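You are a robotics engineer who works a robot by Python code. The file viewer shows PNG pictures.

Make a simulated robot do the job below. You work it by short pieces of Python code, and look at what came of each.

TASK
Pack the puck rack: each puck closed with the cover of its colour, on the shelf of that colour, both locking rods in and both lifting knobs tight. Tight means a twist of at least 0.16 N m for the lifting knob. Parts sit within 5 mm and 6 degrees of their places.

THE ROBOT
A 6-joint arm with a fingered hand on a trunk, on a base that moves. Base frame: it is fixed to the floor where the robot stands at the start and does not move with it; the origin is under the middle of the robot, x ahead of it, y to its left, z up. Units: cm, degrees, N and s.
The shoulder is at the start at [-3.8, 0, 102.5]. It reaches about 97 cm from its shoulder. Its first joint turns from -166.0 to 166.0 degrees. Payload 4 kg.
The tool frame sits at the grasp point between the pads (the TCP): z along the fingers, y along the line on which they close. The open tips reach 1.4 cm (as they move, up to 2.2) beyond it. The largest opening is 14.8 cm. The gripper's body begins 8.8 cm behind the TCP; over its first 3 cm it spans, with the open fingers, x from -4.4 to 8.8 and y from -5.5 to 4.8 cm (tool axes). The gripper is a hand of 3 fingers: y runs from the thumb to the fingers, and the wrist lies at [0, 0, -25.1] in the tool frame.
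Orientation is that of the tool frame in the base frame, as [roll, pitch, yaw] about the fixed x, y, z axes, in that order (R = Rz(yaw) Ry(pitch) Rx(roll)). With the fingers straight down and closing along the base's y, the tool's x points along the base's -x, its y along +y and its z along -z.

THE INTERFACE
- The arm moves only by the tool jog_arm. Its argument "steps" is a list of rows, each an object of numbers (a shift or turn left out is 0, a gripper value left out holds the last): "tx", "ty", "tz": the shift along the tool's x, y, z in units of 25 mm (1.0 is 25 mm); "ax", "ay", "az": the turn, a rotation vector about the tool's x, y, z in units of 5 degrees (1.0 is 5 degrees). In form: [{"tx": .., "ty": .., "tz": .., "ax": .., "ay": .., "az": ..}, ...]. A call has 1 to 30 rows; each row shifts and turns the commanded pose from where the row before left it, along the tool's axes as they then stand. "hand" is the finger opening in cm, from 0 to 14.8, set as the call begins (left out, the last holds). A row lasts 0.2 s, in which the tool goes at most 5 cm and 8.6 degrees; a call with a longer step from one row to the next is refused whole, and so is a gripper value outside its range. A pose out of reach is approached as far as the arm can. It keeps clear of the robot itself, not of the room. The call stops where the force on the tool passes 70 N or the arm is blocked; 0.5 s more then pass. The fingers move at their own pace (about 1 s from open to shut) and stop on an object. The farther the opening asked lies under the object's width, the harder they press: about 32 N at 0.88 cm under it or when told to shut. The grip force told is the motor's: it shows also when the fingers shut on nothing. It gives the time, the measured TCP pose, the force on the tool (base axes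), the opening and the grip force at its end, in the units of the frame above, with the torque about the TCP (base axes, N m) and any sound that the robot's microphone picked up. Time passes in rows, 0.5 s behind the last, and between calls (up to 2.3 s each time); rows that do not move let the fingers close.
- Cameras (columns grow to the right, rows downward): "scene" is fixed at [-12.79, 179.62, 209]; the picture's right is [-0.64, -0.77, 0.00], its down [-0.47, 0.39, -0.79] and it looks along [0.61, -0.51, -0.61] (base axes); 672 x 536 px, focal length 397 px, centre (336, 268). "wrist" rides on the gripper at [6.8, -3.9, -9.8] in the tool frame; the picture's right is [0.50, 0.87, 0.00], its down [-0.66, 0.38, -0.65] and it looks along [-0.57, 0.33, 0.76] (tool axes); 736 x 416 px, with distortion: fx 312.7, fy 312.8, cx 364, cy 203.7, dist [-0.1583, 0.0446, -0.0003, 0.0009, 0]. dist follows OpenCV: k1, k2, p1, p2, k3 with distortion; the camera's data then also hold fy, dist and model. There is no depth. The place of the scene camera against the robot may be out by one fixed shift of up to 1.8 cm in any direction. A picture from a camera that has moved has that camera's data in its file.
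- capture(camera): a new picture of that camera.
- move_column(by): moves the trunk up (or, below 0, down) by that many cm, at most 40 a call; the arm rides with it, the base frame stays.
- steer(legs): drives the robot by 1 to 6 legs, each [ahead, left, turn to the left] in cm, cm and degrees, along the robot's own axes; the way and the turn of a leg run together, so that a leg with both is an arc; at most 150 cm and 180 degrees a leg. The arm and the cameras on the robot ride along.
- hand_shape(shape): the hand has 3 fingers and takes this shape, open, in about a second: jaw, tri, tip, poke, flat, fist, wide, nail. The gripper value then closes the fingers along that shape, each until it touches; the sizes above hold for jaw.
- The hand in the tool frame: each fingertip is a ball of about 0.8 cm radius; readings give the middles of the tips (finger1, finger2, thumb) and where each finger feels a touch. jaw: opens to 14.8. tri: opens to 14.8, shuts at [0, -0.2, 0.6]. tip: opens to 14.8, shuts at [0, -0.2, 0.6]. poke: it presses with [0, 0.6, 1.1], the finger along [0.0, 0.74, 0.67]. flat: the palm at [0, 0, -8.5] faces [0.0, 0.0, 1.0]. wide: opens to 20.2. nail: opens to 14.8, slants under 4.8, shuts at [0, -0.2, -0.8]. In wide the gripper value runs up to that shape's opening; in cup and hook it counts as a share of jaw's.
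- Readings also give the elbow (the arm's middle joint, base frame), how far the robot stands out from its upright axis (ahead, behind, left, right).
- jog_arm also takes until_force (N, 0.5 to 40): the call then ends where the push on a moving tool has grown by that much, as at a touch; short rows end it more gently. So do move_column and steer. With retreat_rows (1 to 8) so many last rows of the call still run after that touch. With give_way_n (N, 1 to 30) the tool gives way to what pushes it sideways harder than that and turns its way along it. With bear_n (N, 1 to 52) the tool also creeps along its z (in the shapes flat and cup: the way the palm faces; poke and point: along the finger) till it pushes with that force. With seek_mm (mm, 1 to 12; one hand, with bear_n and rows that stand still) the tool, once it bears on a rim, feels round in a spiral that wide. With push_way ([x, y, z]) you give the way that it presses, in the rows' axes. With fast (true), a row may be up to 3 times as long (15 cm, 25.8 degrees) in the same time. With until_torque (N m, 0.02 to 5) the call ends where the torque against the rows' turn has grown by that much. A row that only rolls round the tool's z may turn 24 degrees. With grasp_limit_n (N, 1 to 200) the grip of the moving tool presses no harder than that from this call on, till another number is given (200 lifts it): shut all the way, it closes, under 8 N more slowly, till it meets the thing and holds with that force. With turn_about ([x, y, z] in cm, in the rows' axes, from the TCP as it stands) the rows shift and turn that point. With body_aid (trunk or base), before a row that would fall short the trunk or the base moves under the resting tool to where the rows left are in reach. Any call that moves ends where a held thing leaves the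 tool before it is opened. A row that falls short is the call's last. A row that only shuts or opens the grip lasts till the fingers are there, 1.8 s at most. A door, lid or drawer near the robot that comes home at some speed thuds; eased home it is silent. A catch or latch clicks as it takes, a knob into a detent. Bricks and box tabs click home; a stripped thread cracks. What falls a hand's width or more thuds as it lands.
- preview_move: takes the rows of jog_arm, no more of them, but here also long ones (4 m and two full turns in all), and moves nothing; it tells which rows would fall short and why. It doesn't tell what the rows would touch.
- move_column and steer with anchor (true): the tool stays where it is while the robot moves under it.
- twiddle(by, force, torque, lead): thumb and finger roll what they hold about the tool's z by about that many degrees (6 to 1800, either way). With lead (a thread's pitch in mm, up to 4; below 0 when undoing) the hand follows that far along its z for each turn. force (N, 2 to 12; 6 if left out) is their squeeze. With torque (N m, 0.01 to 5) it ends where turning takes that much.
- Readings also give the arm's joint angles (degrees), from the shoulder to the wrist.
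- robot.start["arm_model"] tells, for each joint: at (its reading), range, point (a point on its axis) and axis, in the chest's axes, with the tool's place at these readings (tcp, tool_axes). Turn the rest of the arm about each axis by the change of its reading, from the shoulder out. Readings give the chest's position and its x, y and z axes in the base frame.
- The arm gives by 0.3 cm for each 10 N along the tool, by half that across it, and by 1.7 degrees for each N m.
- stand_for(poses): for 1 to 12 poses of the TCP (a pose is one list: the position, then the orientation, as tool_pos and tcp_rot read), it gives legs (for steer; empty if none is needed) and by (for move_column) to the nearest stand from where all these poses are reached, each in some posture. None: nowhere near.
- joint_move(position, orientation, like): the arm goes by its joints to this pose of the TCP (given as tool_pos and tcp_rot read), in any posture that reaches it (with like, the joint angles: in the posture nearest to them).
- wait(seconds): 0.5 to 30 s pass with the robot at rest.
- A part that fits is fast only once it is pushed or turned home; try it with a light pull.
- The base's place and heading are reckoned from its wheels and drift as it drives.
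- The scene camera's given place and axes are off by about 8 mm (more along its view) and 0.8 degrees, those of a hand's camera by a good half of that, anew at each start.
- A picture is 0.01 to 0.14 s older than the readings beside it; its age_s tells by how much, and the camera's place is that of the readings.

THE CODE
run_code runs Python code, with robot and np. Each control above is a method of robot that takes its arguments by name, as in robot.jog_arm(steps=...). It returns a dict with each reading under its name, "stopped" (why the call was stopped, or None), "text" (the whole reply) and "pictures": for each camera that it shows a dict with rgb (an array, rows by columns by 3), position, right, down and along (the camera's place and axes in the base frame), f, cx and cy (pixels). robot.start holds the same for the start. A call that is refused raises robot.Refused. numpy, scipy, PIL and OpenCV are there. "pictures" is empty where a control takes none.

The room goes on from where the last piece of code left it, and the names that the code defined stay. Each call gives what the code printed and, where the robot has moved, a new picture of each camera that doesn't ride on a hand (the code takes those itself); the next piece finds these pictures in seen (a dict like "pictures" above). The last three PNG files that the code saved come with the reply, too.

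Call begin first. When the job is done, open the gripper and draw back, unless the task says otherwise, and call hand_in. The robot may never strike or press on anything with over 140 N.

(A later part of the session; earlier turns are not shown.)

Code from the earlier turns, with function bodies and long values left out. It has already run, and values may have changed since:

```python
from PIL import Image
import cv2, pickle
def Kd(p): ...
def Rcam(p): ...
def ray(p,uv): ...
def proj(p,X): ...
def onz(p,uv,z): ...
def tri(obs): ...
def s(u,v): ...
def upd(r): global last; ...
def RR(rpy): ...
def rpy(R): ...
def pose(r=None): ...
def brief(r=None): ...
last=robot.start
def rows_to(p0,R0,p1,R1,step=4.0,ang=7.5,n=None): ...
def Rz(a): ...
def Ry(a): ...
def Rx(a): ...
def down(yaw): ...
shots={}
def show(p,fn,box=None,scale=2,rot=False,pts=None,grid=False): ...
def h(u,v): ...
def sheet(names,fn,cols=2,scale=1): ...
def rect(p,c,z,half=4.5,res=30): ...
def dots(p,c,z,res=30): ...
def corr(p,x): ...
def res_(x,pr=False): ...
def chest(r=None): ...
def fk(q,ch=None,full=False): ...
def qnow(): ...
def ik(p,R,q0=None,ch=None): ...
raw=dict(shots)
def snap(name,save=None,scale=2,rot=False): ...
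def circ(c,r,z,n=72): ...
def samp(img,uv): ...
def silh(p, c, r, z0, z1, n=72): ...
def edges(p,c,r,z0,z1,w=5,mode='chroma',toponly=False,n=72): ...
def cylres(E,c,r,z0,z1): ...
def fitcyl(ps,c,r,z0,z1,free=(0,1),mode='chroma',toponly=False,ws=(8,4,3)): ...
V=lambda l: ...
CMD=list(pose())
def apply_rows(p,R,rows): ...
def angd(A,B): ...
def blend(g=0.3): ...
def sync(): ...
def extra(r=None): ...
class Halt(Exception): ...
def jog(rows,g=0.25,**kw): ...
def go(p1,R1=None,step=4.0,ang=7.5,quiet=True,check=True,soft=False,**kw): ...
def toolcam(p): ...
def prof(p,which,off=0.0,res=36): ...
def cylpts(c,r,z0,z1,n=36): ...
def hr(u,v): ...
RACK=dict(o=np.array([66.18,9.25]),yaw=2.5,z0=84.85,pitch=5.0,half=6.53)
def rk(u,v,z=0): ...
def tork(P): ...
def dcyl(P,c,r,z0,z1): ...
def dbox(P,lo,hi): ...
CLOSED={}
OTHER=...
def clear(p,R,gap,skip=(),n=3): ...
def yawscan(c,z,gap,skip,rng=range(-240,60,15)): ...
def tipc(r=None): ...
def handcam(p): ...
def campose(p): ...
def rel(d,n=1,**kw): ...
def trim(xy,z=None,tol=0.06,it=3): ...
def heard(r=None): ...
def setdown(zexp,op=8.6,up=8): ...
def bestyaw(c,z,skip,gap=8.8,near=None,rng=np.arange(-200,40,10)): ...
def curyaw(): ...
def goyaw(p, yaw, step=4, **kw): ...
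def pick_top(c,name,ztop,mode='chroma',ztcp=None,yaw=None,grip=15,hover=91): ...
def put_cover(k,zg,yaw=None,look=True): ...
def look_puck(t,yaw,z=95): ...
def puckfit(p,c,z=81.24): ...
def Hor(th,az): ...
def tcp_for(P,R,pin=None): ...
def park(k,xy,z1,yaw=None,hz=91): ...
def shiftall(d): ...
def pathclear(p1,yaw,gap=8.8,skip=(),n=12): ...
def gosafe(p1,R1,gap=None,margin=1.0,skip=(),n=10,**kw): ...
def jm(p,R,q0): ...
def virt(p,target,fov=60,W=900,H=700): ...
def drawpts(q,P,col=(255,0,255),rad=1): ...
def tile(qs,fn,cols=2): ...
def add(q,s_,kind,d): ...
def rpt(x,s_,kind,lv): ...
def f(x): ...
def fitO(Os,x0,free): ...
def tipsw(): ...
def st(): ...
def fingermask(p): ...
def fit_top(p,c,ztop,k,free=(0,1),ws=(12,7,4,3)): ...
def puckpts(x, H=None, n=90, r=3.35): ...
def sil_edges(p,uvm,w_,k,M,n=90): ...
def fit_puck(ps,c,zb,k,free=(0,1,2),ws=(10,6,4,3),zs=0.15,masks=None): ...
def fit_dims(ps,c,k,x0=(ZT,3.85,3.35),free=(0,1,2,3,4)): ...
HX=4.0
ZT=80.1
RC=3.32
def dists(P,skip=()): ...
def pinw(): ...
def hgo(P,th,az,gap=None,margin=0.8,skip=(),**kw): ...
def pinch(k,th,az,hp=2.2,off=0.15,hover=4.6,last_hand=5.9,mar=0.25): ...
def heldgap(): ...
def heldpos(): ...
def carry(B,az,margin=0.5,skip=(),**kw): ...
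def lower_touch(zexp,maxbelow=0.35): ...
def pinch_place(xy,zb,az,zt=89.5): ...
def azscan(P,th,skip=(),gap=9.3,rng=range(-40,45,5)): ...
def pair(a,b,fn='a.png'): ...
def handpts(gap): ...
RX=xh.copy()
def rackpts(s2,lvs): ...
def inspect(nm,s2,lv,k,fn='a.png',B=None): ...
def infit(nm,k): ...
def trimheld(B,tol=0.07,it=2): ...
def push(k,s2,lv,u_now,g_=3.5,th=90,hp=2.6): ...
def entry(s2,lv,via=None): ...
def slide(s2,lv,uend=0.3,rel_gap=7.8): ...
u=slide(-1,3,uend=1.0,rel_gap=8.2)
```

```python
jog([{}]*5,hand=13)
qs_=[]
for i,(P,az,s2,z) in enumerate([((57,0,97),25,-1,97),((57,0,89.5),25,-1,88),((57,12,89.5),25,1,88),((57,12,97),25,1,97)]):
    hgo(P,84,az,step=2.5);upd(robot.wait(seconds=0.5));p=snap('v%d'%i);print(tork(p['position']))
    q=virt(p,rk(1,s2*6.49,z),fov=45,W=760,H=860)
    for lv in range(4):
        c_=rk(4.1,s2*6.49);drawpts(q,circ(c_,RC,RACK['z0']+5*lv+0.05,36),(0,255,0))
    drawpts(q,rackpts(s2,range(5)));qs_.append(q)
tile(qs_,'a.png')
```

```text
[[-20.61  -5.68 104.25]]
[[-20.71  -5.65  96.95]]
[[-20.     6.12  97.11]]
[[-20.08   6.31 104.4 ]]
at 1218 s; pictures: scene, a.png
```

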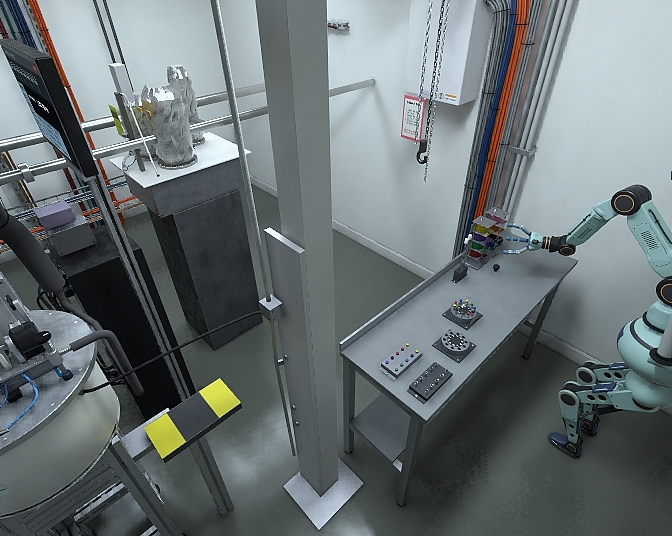

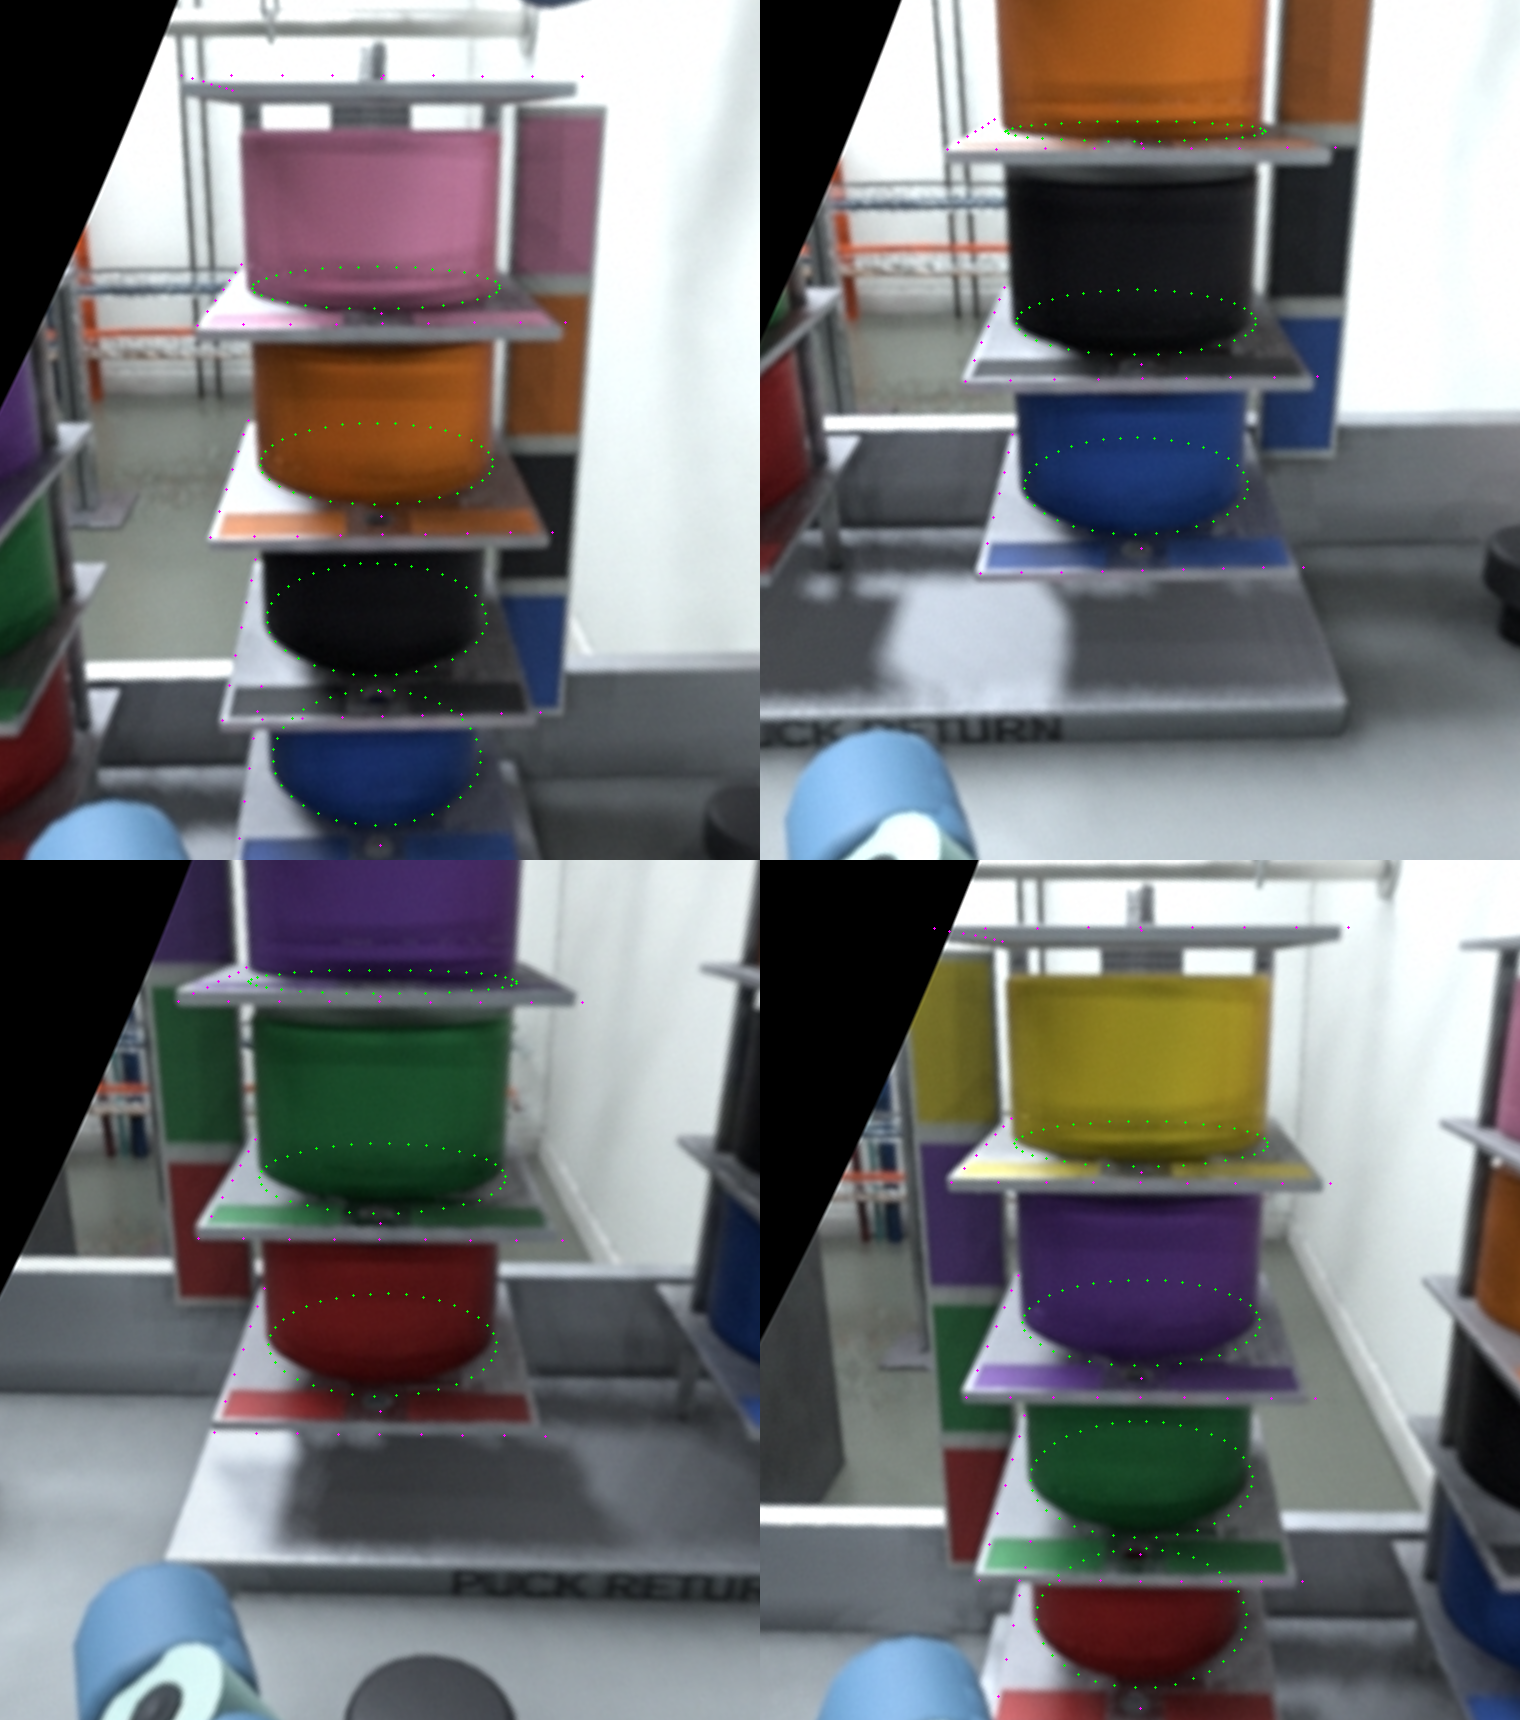

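```python
qs_=[]
for i,(P,az) in enumerate([((58,30,101),10),((57,24,96),35),((58,38,92),0)]):
    hgo(P,84,az,step=2.5,margin=1.5);upd(robot.wait(seconds=0.5));p=snap('w%d'%i);print(p['position'])
    q=virt(p,(68.3,32.5,[101,98,90][i]),fov=32,W=500,H=1000);qs_.append(q)
tile(qs_,'a.png',3)
```

```text
[ 47.42  35.51 108.31]
[ 45.22  24.47 103.38]
[48.54 44.93 99.24]
at 1224 s; pictures: scene, a.png
```

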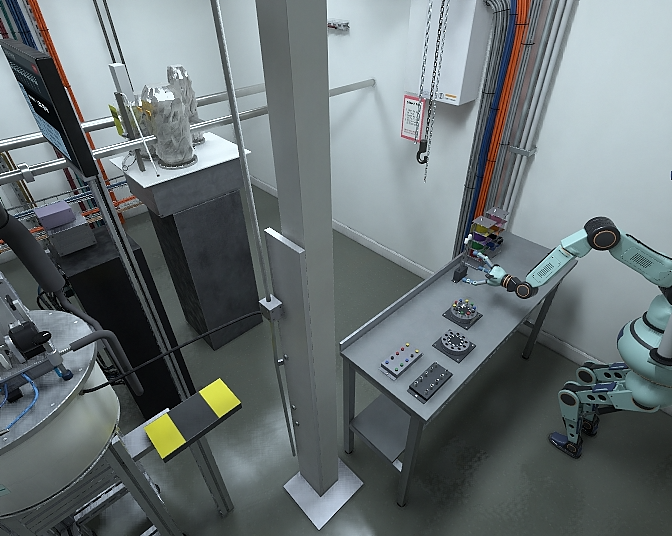

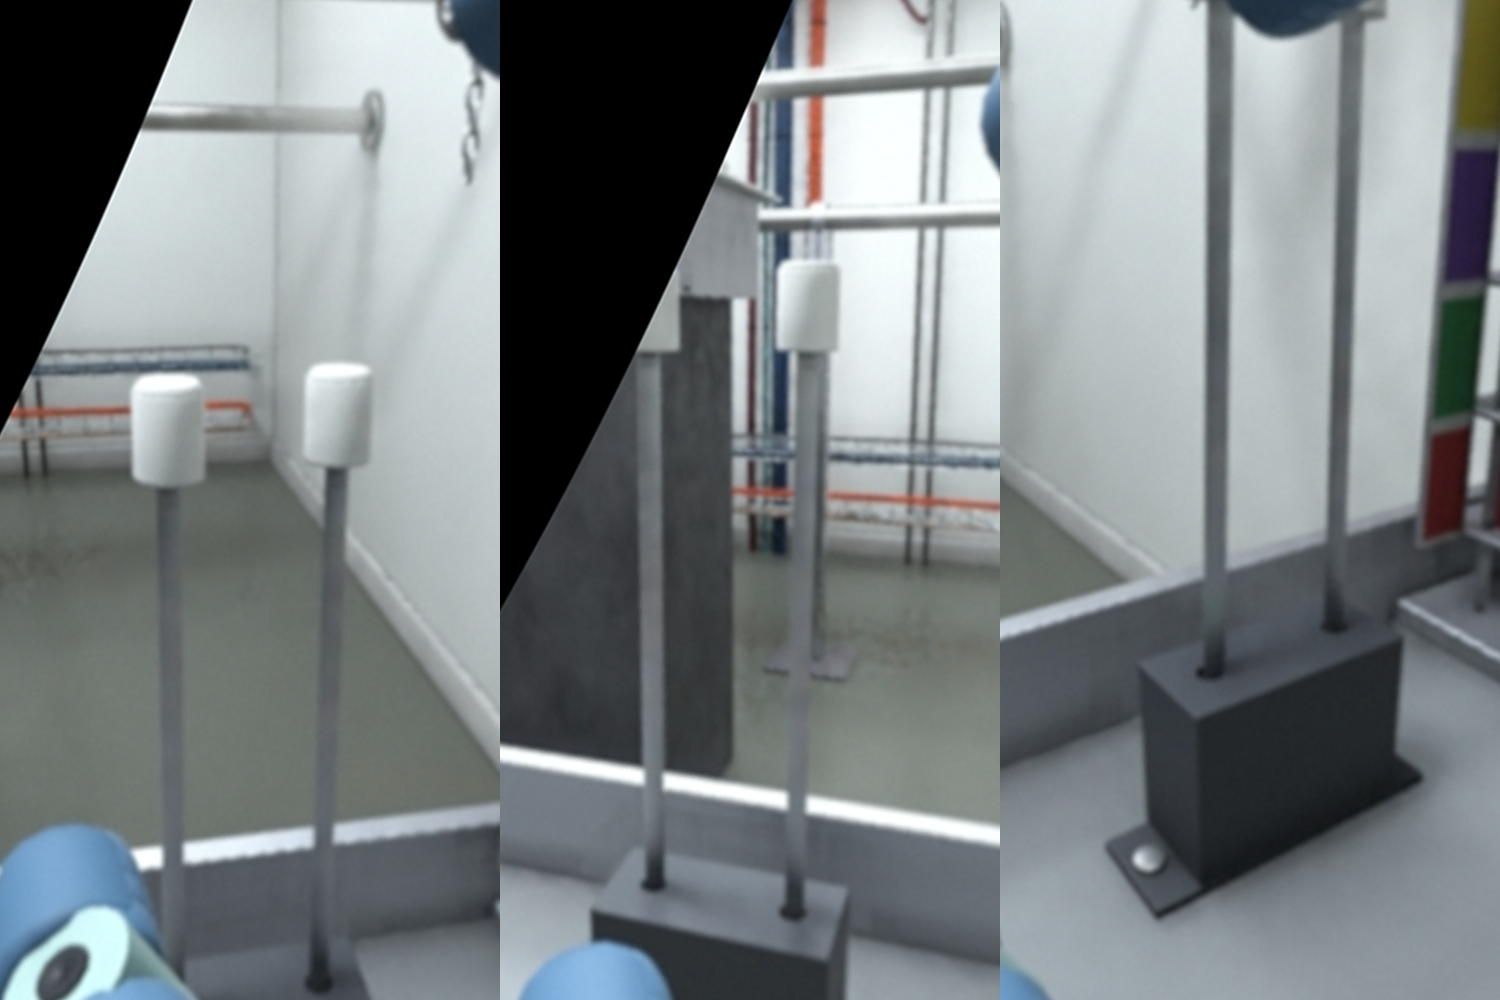

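```python
Q0,Q1,Q2=qs_
for k,o in {'A top':[(Q0,(338,368)),(Q1,(309,262))],'A headbot':[(Q0,(337,460)),(Q1,(307,350))],'A base':[(Q0,(318,984)),(Q1,(293,911)),(Q2,(336,625))],'B headbot':[(Q0,(168,479)),(Q1,(150,350))],'B base':[(Q1,(153,884)),(Q2,(210,672))]}.items():
    X,e=tri(o);print(k,X,e)
d=np.linalg.norm(tri([(Q0,(337,460)),(Q1,(307,350))])[0]-Q0['position']);print('head dia',67/Q0['f']*d,'shaft',21/Q0['f']*d)
print(last['trunk travel left (down, up)'],last['chest position'])
for ps in ([[66,15.6,127.5],[66.1,2.6,127.5],[68,31,127.5],[68,35,105],[66.1,2.6,106.5]],):
    r=robot.stand_for(poses=[list(map(float,p_))+[float(v) for v in rpy(down(-60))] for p_ in ps]);print(r['text'])
```

```text
A top [ 67.28  30.56 104.53] [0.4, 0.3]
A headbot [ 67.13  30.54 102.33] [0.1, 0.1]
A base [66.63 30.62 86.21] [4.0, 0.9, 3.7]
B headbot [ 66.41  34.65 102.28] [0.9, 0.8]
B base [66.42 34.99 86.15] [1.6, 1.6]
head dia 1.6282071173891945 shaft 0.5103335741070609
[-23.4, 8.3] [-12.9, 9.07, 108.75]
legs: [[30.0, 7.5, 0.0]]
by: 0.0
at 1224 s; pictures: scene
```

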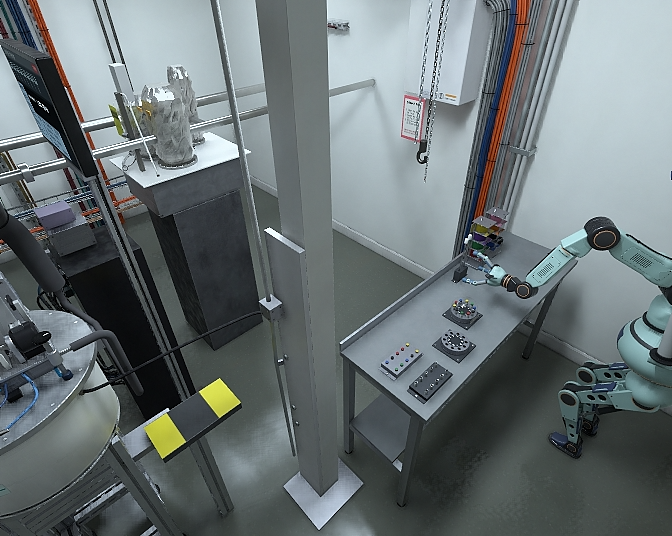

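```python
OTHER.update(rods=((67.2,30.55),1.0,104.7),rods2=((66.4,34.7),1.0,104.7),holder=((66.6,30.6),2.6,86.2),holder2=((66.4,35),2.6,86.2))
hgo((48,20,104),82,0);hgo((48,9,108),80,0)
jm([44,9,112],Ry(-20)@down(-150),[0,0,95,0,52,60])
go([42,9,112],down(-90))
r=upd(robot.move_column(by=8));sync();print(r['text'])
c0,C0=chest();b0=np.array(r['robot x, y, heading'][:2])
for bx in (8,11,14):
    ch=(c0+np.r_[np.array([bx,14])-b0,0],C0);print('base',bx)
    for P in [(65.5,15.6,130),(66.1,2.6,130),(67,30.6,112),(66.4,34.7,112),(66.1,2.6,106),(71,2.9,108),(69.5,-9.4,83),(58,14,83)]:
        q,e=ik(np.array(P),down(-60),[0,20,60,0,80,-30],ch);print(P,q.round(0),round(e,2))
```

```text
ik [-1.  3. 98. -0. 50. 60.] 6.799711511251914e-09
t 1229.4 pos [44.01, 9.03, 112.14] rot [169.5, -17.5, 32.0] F [0.2, 0.2, -0.2] T [0.0, -0.03, 0.02] gap 12.93 grip 0.0 stop None
[-1.1, 2.6, 0.0, 98.5, -0.2, 49.2, 60.0] []
t: 1233.1
tool_pos: [41.91, 8.97, 119.71]
tcp_rot: [-179.8, -0.1, 89.7]
wrist_force: [0.2, -0.2, 1.1]
torque: [-0.01, -0.03, -0.03]
finger_gap: 12.93
grip_force: 0.1
shape: jaw
fingertips: [[6.35, 3.74, 0.59], [-6.32, 3.63, 0.63], [0.02, -7.27, 0.57]]
joint angles: [-1.0, 13.9, 0.0, 88.9, 0.0, 73.4, 0.3]
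elbow: [7.88, 8.58, 151.02]
trunk travel left (down, up): [-31.4, 0.3]
robot x, y, heading: [-6.7, 9.19, -0.8]
stands out: [53.7, 26.0, 34.3, 26.0]
chest position: [-10.29, 8.95, 116.92]
chest axes: [[0.9973, -0.016, -0.0718], [0.0161, 0.9999, 0.0], [0.0718, -0.0012, 0.9974]]
base 8
(65.5, 15.6, 130) [ -3.  31.  44.  -0. 101. -28.] 0.0
(66.1, 2.6, 130) [ 10.  37.  35.   1. 105. -41.] 0.0
(67, 30.6, 112) [-17.  37.  64.  -1.  75. -13.] 0.0
(66.4, 34.7, 112) [-21.  39.  61.  -2.  76. -10.] 0.0
(66.1, 2.6, 106) [ 10.  36.  76.   1.  64. -41.] 0.0
(71, 2.9, 108) [  9.  44.  58.   1.  74. -40.] 0.0
(69.5, -9.4, 83) [ 19.  66.  57.   2.  53. -51.] 0.0
(58, 14, 83) [ -1.  47. 102.  -0.  27. -30.] 0.0
base 11
(65.5, 15.6, 130) [ -3.  24.  56.  -0.  96. -28.] 0.0
(66.1, 2.6, 130) [ 11.  28.  50.   1.  98. -42.] 0.0
(67, 30.6, 112) [-18.  32.  73.  -1.  71. -13.] 0.0
(66.4, 34.7, 112) [-22.  34.  71.  -2.  72.  -8.] 0.0
(66.1, 2.6, 106) [ 11.  32.  84.   1.  60. -42.] 0.0
(71, 2.9, 108) [  9.  38.  69.   1.  69. -41.] 0.0
(69.5, -9.4, 83) [ 20.  61.  68.   2.  47. -52.] 0.0
(58, 14, 83) [ -1.  45. 108.  -0.  23. -29.] 0.0
base 14
(65.5, 15.6, 130) [ -3.  18.  65.  -0.  92. -28.] 0.0
(66.1, 2.6, 130) [ 12.  22.  60.   1.  94. -42.] 0.0
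(67, 30.6, 112) [-19.  28.  81.  -1.  68. -11.] 0.0
(66.4, 34.7, 112) [-23.  29.  79.  -2.  69.  -7.] 0.0
(66.1, 2.6, 106) [ 11.  27.  91.   1.  57. -43.] 0.0
(71, 2.9, 108) [ 10.  33.  78.   1.  65. -41.] 0.0
(69.5, -9.4, 83) [ 21.  58.  76.   2.  42. -54.] 0.0
(58, 14, 83) [ -1.  43. 114.  -0.  19. -29.] 0.0
at 1233 s; pictures: scene
```

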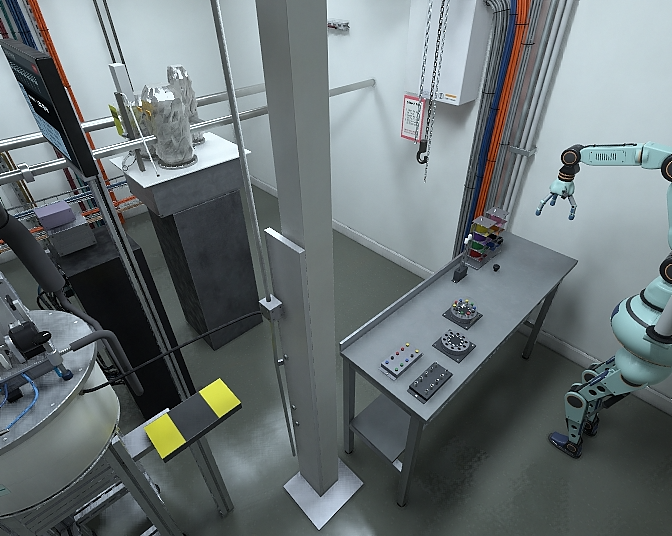

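```python
S=seen['scene']
for uv in [(423,155),(428,182),(440,60),(470,100)]:
    v=ray(S,uv)[0];print(uv,[ (S['position']+v*(y-S['position'][1])/v[1]).round(0).tolist() for y in (35,10,-20,-40)])
go([42,9,100],down(-150));go([38,9,96],down(-205))
p=snap('back');show(p,'a.png',rot=True)
b=np.array([[x_,9,z_] for x_ in(0,5,10,15) for z_ in (60,70,80,90)])
show(S,'b.png',box=(540,250,672,470),scale=5,pts=proj(S,b))
```

```text
(423, 155) [[97.0, 35.0, 138.0], [116.0, 10.0, 125.0], [139.0, -20.0, 111.0], [154.0, -40.0, 101.0]]
(428, 182) [[92.0, 35.0, 126.0], [110.0, 10.0, 112.0], [132.0, -20.0, 94.0], [146.0, -40.0, 83.0]]
(440, 60) [[95.0, 35.0, 177.0], [114.0, 10.0, 172.0], [136.0, -20.0, 165.0], [151.0, -40.0, 161.0]]
(470, 100) [[78.0, 35.0, 166.0], [94.0, 10.0, 158.0], [113.0, -20.0, 149.0], [126.0, -40.0, 143.0]]
at 1237 s; pictures: scene, a.png, b.png
```

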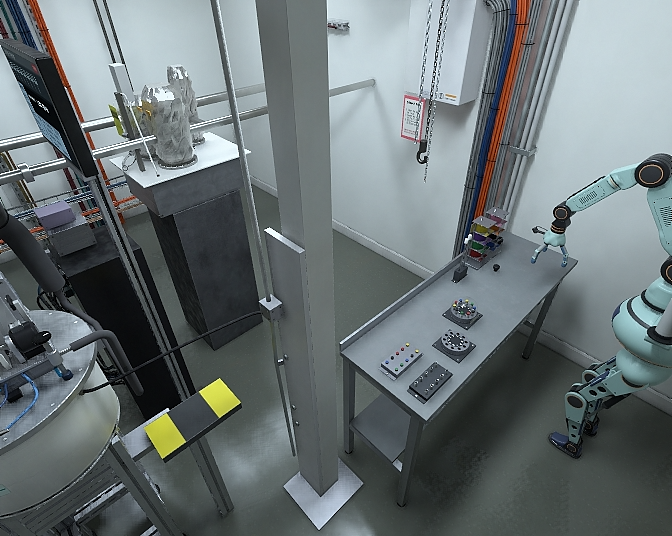

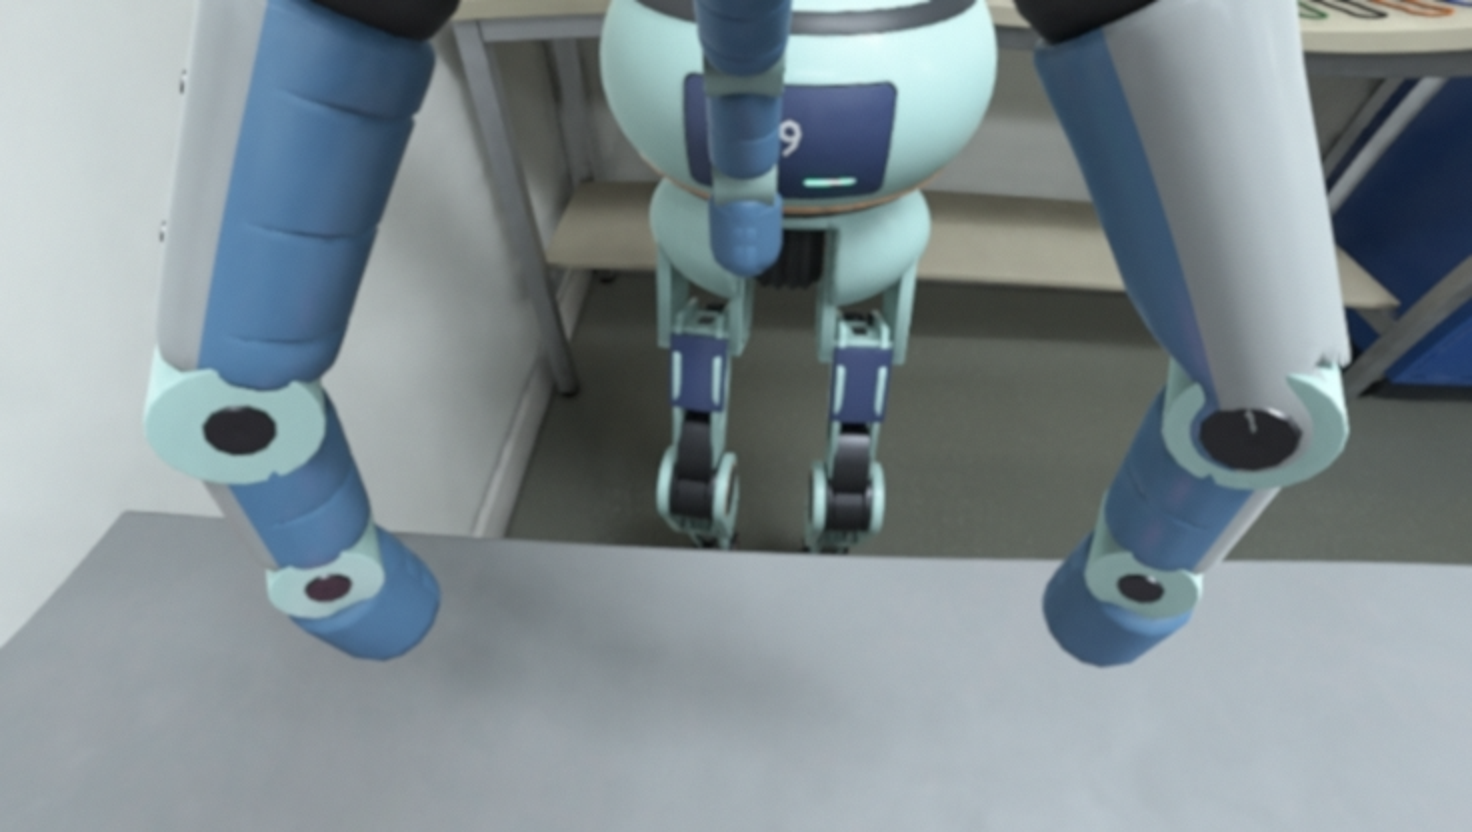

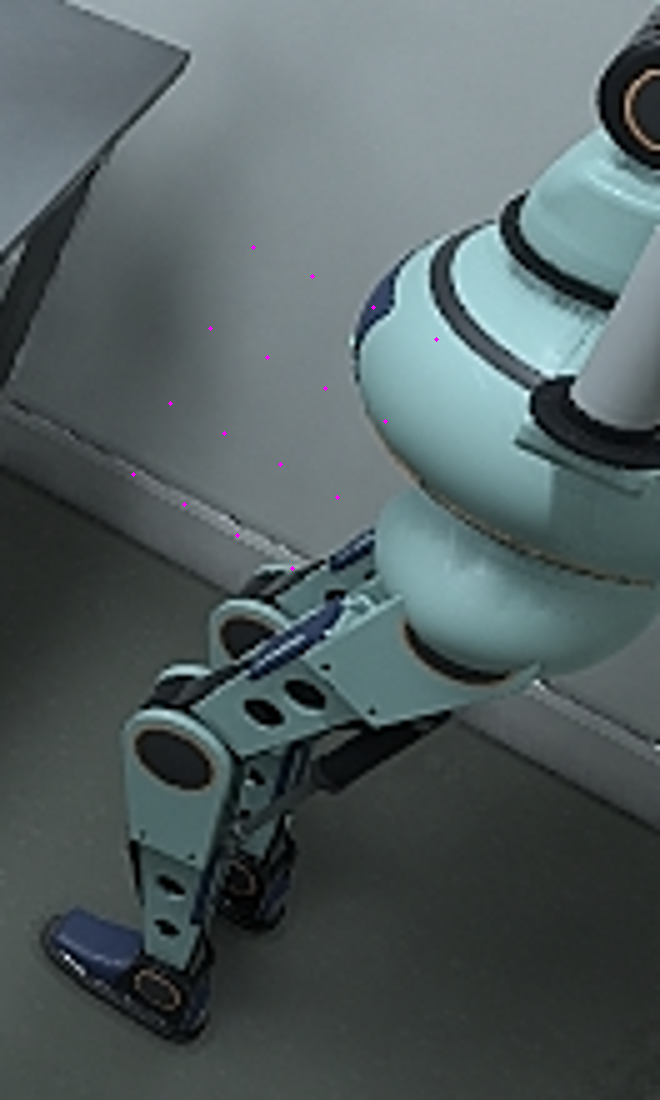

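```python
goyaw([42,9,116],-60)
r=upd(robot.steer(legs=[[16,2,0]]));sync();print(r['text'])
views=[([62,9,115],down(-30)),([66,12,114],down(-110)),([66,6,114],down(50))]
qs_=[]
for i,(p,R) in enumerate(views):
    goyaw(p,[-30,-110,50][i],hand=14.8);upd(robot.wait(seconds=0.5));snap('t%d'%i)
def rectq(p,z,c,half=(7,13),res=40):
    # plan view in the rack's axes: u up the picture, v to the left
    u=c[0]+half[0]-(np.arange(int(2*half[0]*res))+.5)/res;v=c[1]+half[1]-(np.arange(int(2*half[1]*res))+.5)/res
    Vg,Ug=np.meshgrid(v,u);a=np.radians(RACK['yaw'])
    P=np.c_[RACK['o'][0]+Ug.ravel()*np.cos(a)-Vg.ravel()*np.sin(a),RACK['o'][1]+Ug.ravel()*np.sin(a)+Vg.ravel()*np.cos(a),np.full(Ug.size,z)]
    uv=proj(p,P).astype(np.float32);cc=(P-p['position'])@Rcam(p);uv[(cc[:,2]<=0)|(np.hypot(cc[:,0],cc[:,1])>1.9*cc[:,2])]=-10
    uv=uv.reshape(*Ug.shape,2);return cv2.remap(p['rgb'],uv[...,0],uv[...,1],cv2.INTER_CUBIC),u,v
ims=[]
for i in range(3):
    im,u_,v_=rectq(shots['t%d'%i],105.05,(3,0),half=(6,13))
    for s2 in(1,-1):
        for uu,vv in[(0,0),(5.18,0),(-1.05,4),(-1.05,-4),(7.8,4),(7.8,-4)]:
            cv2.circle(im,(int((13-(s2*6.49+vv))*40),int((9-uu)*40)),2,(255,0,255),-1)
    ims.append(im)
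tile(ims,'a.png',1)
```

```text
t: 1243.5
tool_pos: [57.91, 10.76, 116.21]
tcp_rot: [180.0, 0.2, 120.0]
wrist_force: [0.5, 0.2, 0.0]
torque: [0.04, 0.01, 0.02]
finger_gap: 12.93
grip_force: 0.1
shape: jaw
fingertips: [[6.35, 3.74, 0.59], [-6.32, 3.63, 0.63], [0.02, -7.27, 0.57]]
joint angles: [-1.0, 14.9, 0.0, 93.1, -0.2, 67.7, -29.8]
elbow: [24.32, 10.75, 150.62]
trunk travel left (down, up): [-31.4, 0.3]
robot x, y, heading: [9.21, 10.99, -0.9]
stands out: [56.5, 26.0, 34.3, 26.0]
chest position: [5.72, 10.97, 116.82]
chest axes: [[0.9973, -0.0156, -0.0721], [0.0157, 0.9999, 0.0001], [0.0721, -0.0012, 0.9974]]
at 1254 s; pictures: scene, a.png
```

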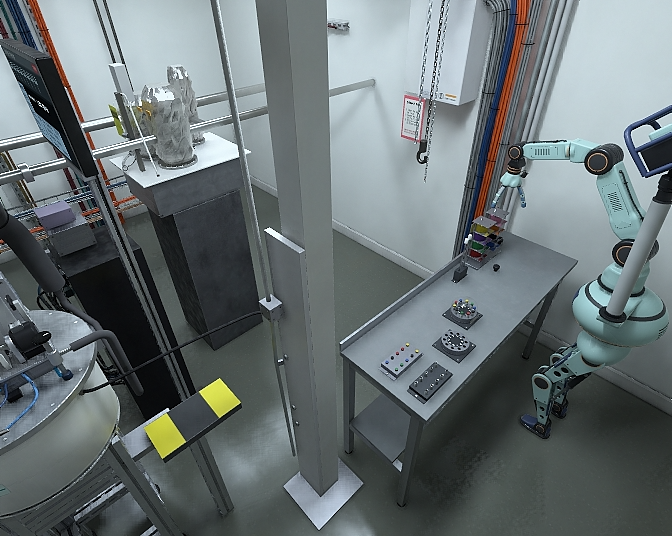

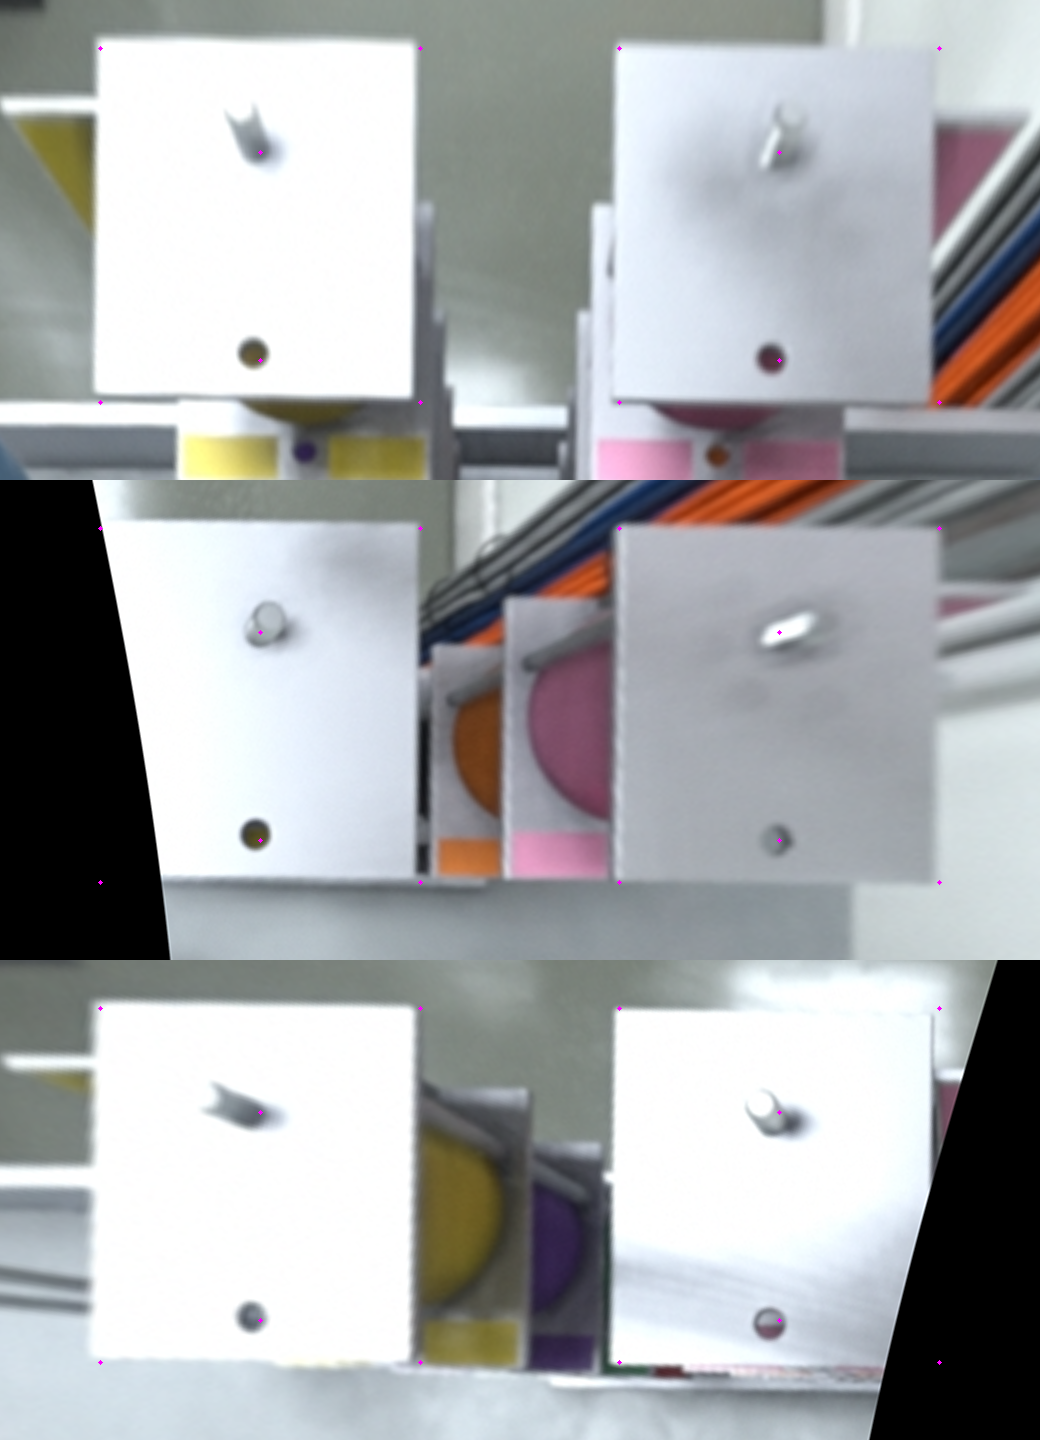

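```python
RACK['o']=rk(0.065,0.17)[:2];RACK['yaw']=2.0;RX[0:2]=RACK['o'];RX[2]=2.0;RX[3]=85.05;RX[4]=5.0
for k,(s2,lv) in dict(red=(1,0),green=(1,1),purple=(1,2),yellow=(1,3),blue=(-1,0),black=(-1,1),orange=(-1,2),pink=(-1,3)).items(): CLOSED[k]=rk(4.1,s2*6.49,85.05+5*lv)
qs_=[]
for i,(p,yw) in enumerate([([64,30,113],10),([64,33,112],-50),([66,33,112],-110)]):
    goyaw(p,yw,hand=9);upd(robot.wait(seconds=0.5));s_=snap('u%d'%i);qs_.append(virt(s_,(66.8,32.7,101),fov=40,W=500,H=700))
tile(qs_,'a.png',3)
```

```text
at 1262 s; pictures: scene, a.png
```

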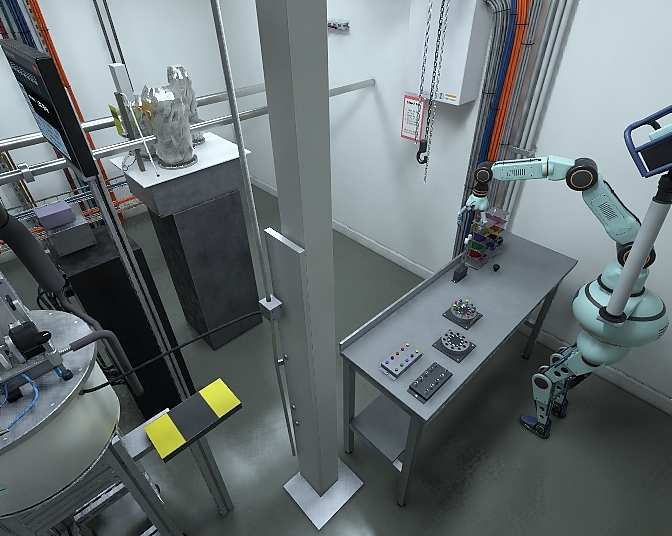

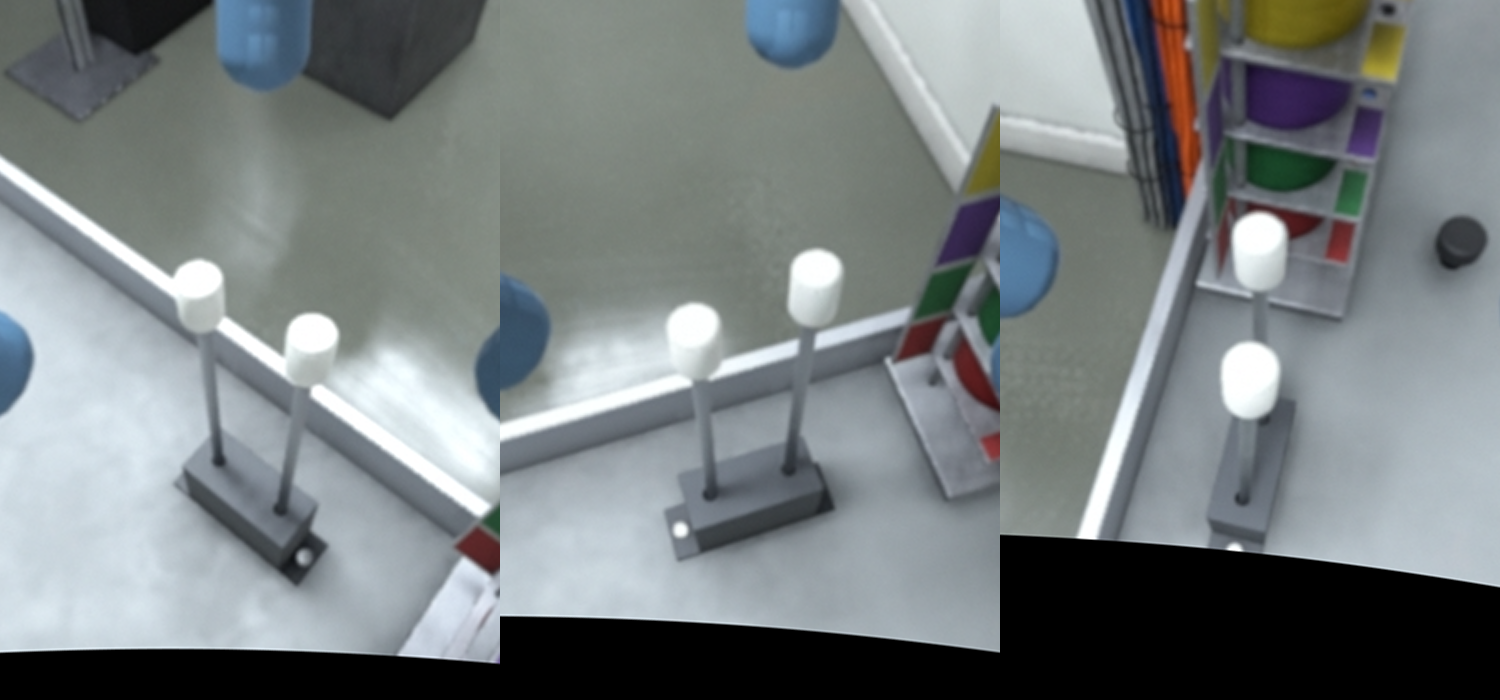

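```python
Q0,Q1,Q2=qs_
T_={}
for k,o in {'Amid':[(Q0,(311,350)),(Q1,(315,288)),(Q2,(260,251))],'Bmid':[(Q0,(200,296)),(Q1,(194,342)),(Q2,(250,379))],'Ahole':[(Q0,(281,510)),(Q1,(289,470))],'Bhole':[(Q0,(219,461)),(Q1,(210,494)),(Q2,(242,499))]}.items():
    X,e=tri(o);T_[k]=X;print(k,X,e)
hA=T_['Amid']
goyaw([hA[0],hA[1],109],-110,hand=4.2);jog([{}]*4)
go([hA[0],hA[1],106.5],step=1,until_force=3);trim(hA[:2])
p=snap('g0')
go([CMD[0][0],CMD[0][1],104.0],step=0.6,until_force=3);print(trim(hA[:2]))
p=snap('g1');st()
for nm in('g0','g1'): print(proj(shots[nm],hA))
Image.fromarray(np.hstack([raw['g0']['rgb'][20:330,190:540],raw['g1']['rgb'][20:330,190:540]])).resize((1400,620),Image.BICUBIC).save('a.png')
```

```text
Amid [ 67.16  30.41 103.32] [1.1, 1.7, 0.9]
Bmid [ 66.3   34.52 103.34] [1.5, 2.9, 1.8]
Ahole [66.86 30.47 85.76] [0.6, 0.6]
Bhole [66.64 34.88 85.93] [1.1, 1.6, 0.6]
[ 67.22  30.39 104.2 ]
gap 4.29 grip 0.1 [[2.47, 1.42, 0.61], [-2.58, 1.43, 0.56], [0.03, -2.82, 0.63]] None None
[[364.48 158.59]]
[[362.01 191.27]]
at 1268 s; pictures: scene, a.png
```

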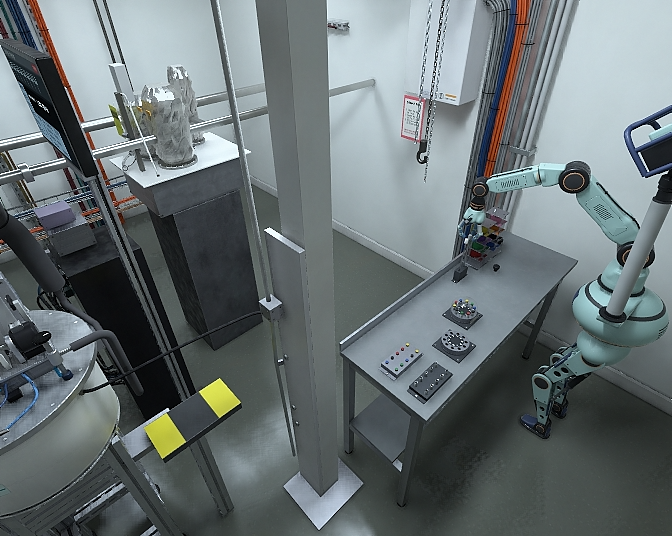

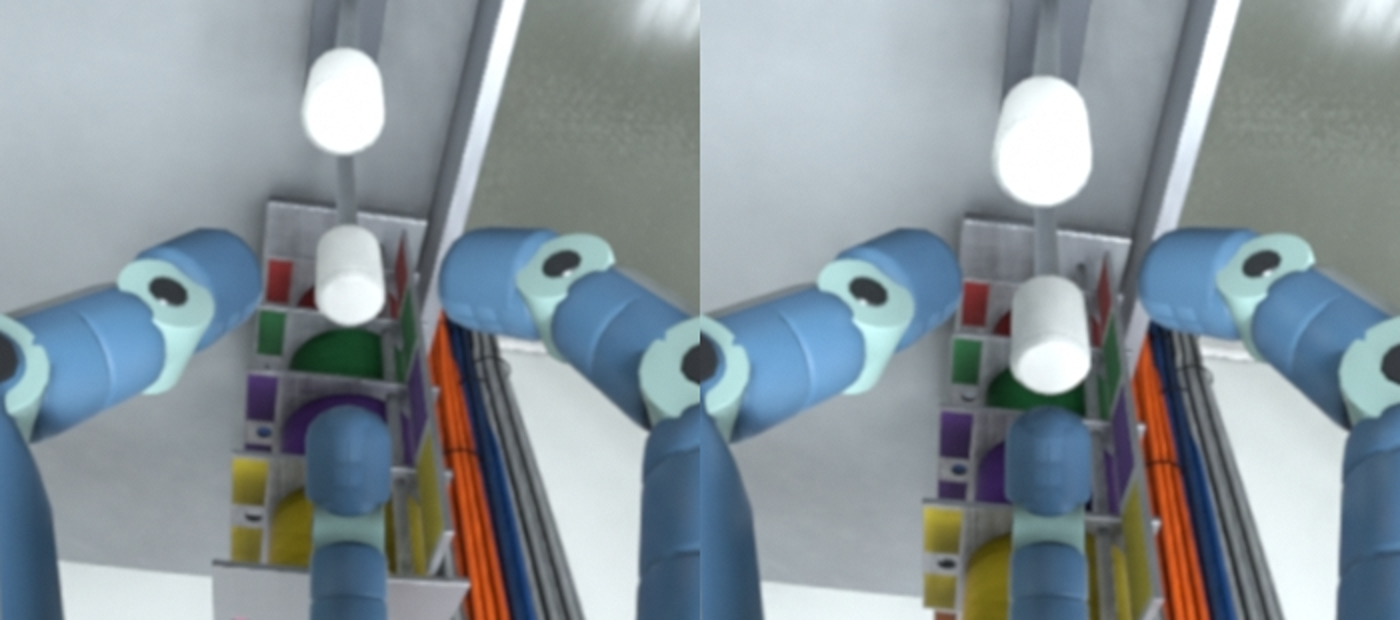

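```python
print(trim(T_['Ahole'][:2]))
jog([{}]*5,hand=2.6);jog([{}]*7,hand=0,grasp_limit_n=14);st();print(tipc(),heard());brief()
snap('g0')
zg=pose()[0][2]
for i in range(3):
    r=rel([0,0,2.2],n=4,until_force=5);print(r['tool_pos'],r['wrist_force'],r['finger_gap'],r['stopped'],heard())
    if r['stopped']: raise Halt('rod sticks')
r=rel([0,0,2.0],n=3);upd(robot.wait(seconds=1));st()
snap('g1')
Image.fromarray(np.hstack([raw['g0']['rgb'][0:310,190:540],raw['g1']['rgb'][0:310,190:540]])).resize((1400,620),Image.BICUBIC).save('a.png')
```

```text
[ 66.88  30.54 104.  ]
gap 1.37 grip 9.7 [[1.35, 0.81, 0.54], [-0.47, 0.31, 0.45], [0.01, -1.33, 0.5]] [[1.04, 0.39, 0.46], [-0.02, 0.04, 0.48], [0.32, -1.02, 0.53]] [-0.17, -0.42, 0.15]
(array([ 0.66, -0.25]), np.float64(1.262632293770715)) []
t 1274.0 pos [66.95, 30.59, 103.96] rot [179.9, -0.1, 69.9] F [-0.4, -1.0, -0.8] T [0.0, -0.02, -0.01] gap 1.37 grip 9.7 stop None
[66.99, 30.55, 106.23] [0.6, 0.0, -0.4] 1.41 None []
[66.89, 30.56, 108.41] [0.0, 0.1, -1.2] 1.4 None []
[66.96, 30.49, 110.59] [-0.2, 0.1, -0.3] 1.4 None []
gap 1.34 grip 10.5 [[1.41, 0.82, 0.47], [-0.49, 0.37, 0.5], [0.01, -1.33, 0.5]] [[1.03, 0.37, 0.5], [0.0, 0.05, 0.52], [0.34, -1.09, 0.52]] [0.04, -0.06, -0.74]
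at 1280 s; pictures: scene, a.png
```

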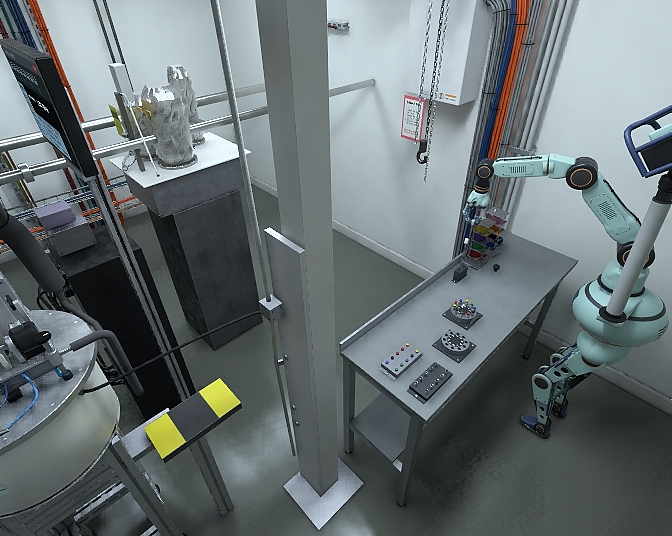

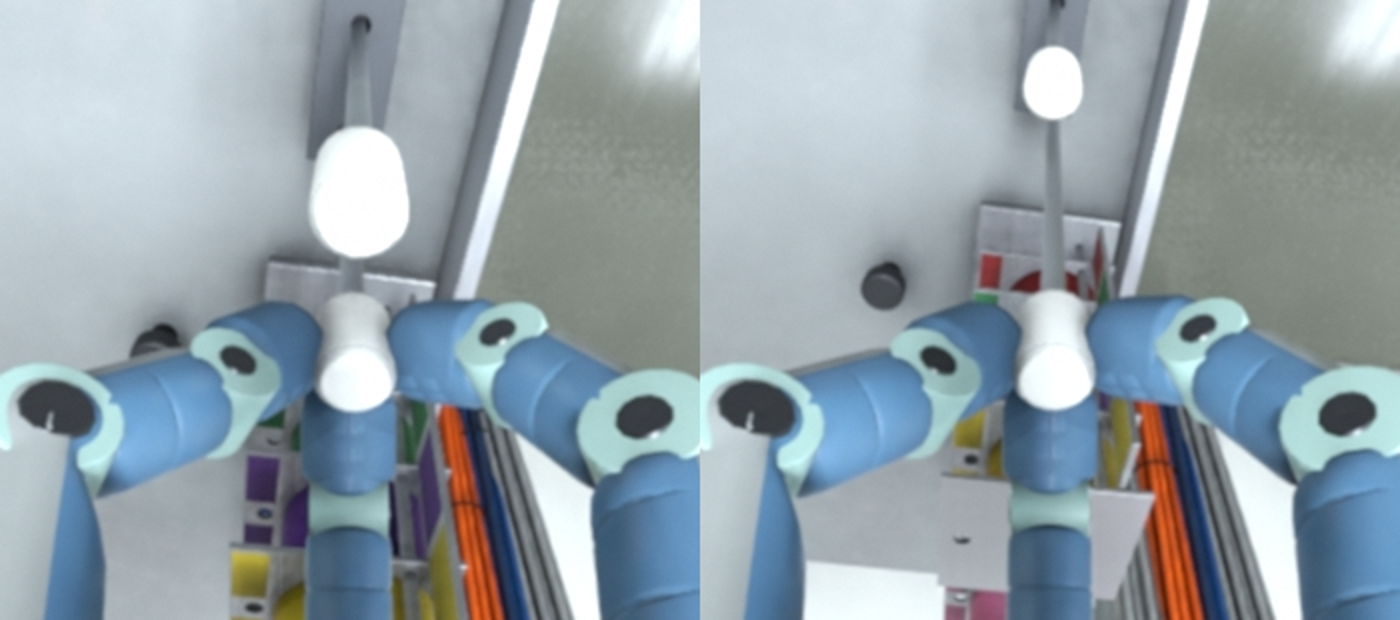

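```python
go([CMD[0][0],CMD[0][1],116],step=2)
go([60,26,120],step=2);go([59,14,130.5],step=2);upd(robot.wait(seconds=1));st();brief()
p=snap('g0');show(p,'a.png',box=(290,10,440,240),scale=5,grid=10)
S=seen['scene']
```

```text
gap 1.34 grip 10.2 [[1.41, 0.82, 0.47], [-0.49, 0.37, 0.5], [0.01, -1.33, 0.5]] [[1.07, 0.42, 0.6], [0.02, -0.01, 0.47], [0.22, -0.9, 0.5]] [0.08, 0.14, -0.66]
t 1285.6 pos [58.97, 13.87, 130.35] rot [179.8, -0.1, 69.9] F [-0.6, 0.0, -0.4] T [-0.01, 0.02, 0.01] gap 1.34 grip 10.2 stop None
at 1286 s; pictures: scene, a.png
```

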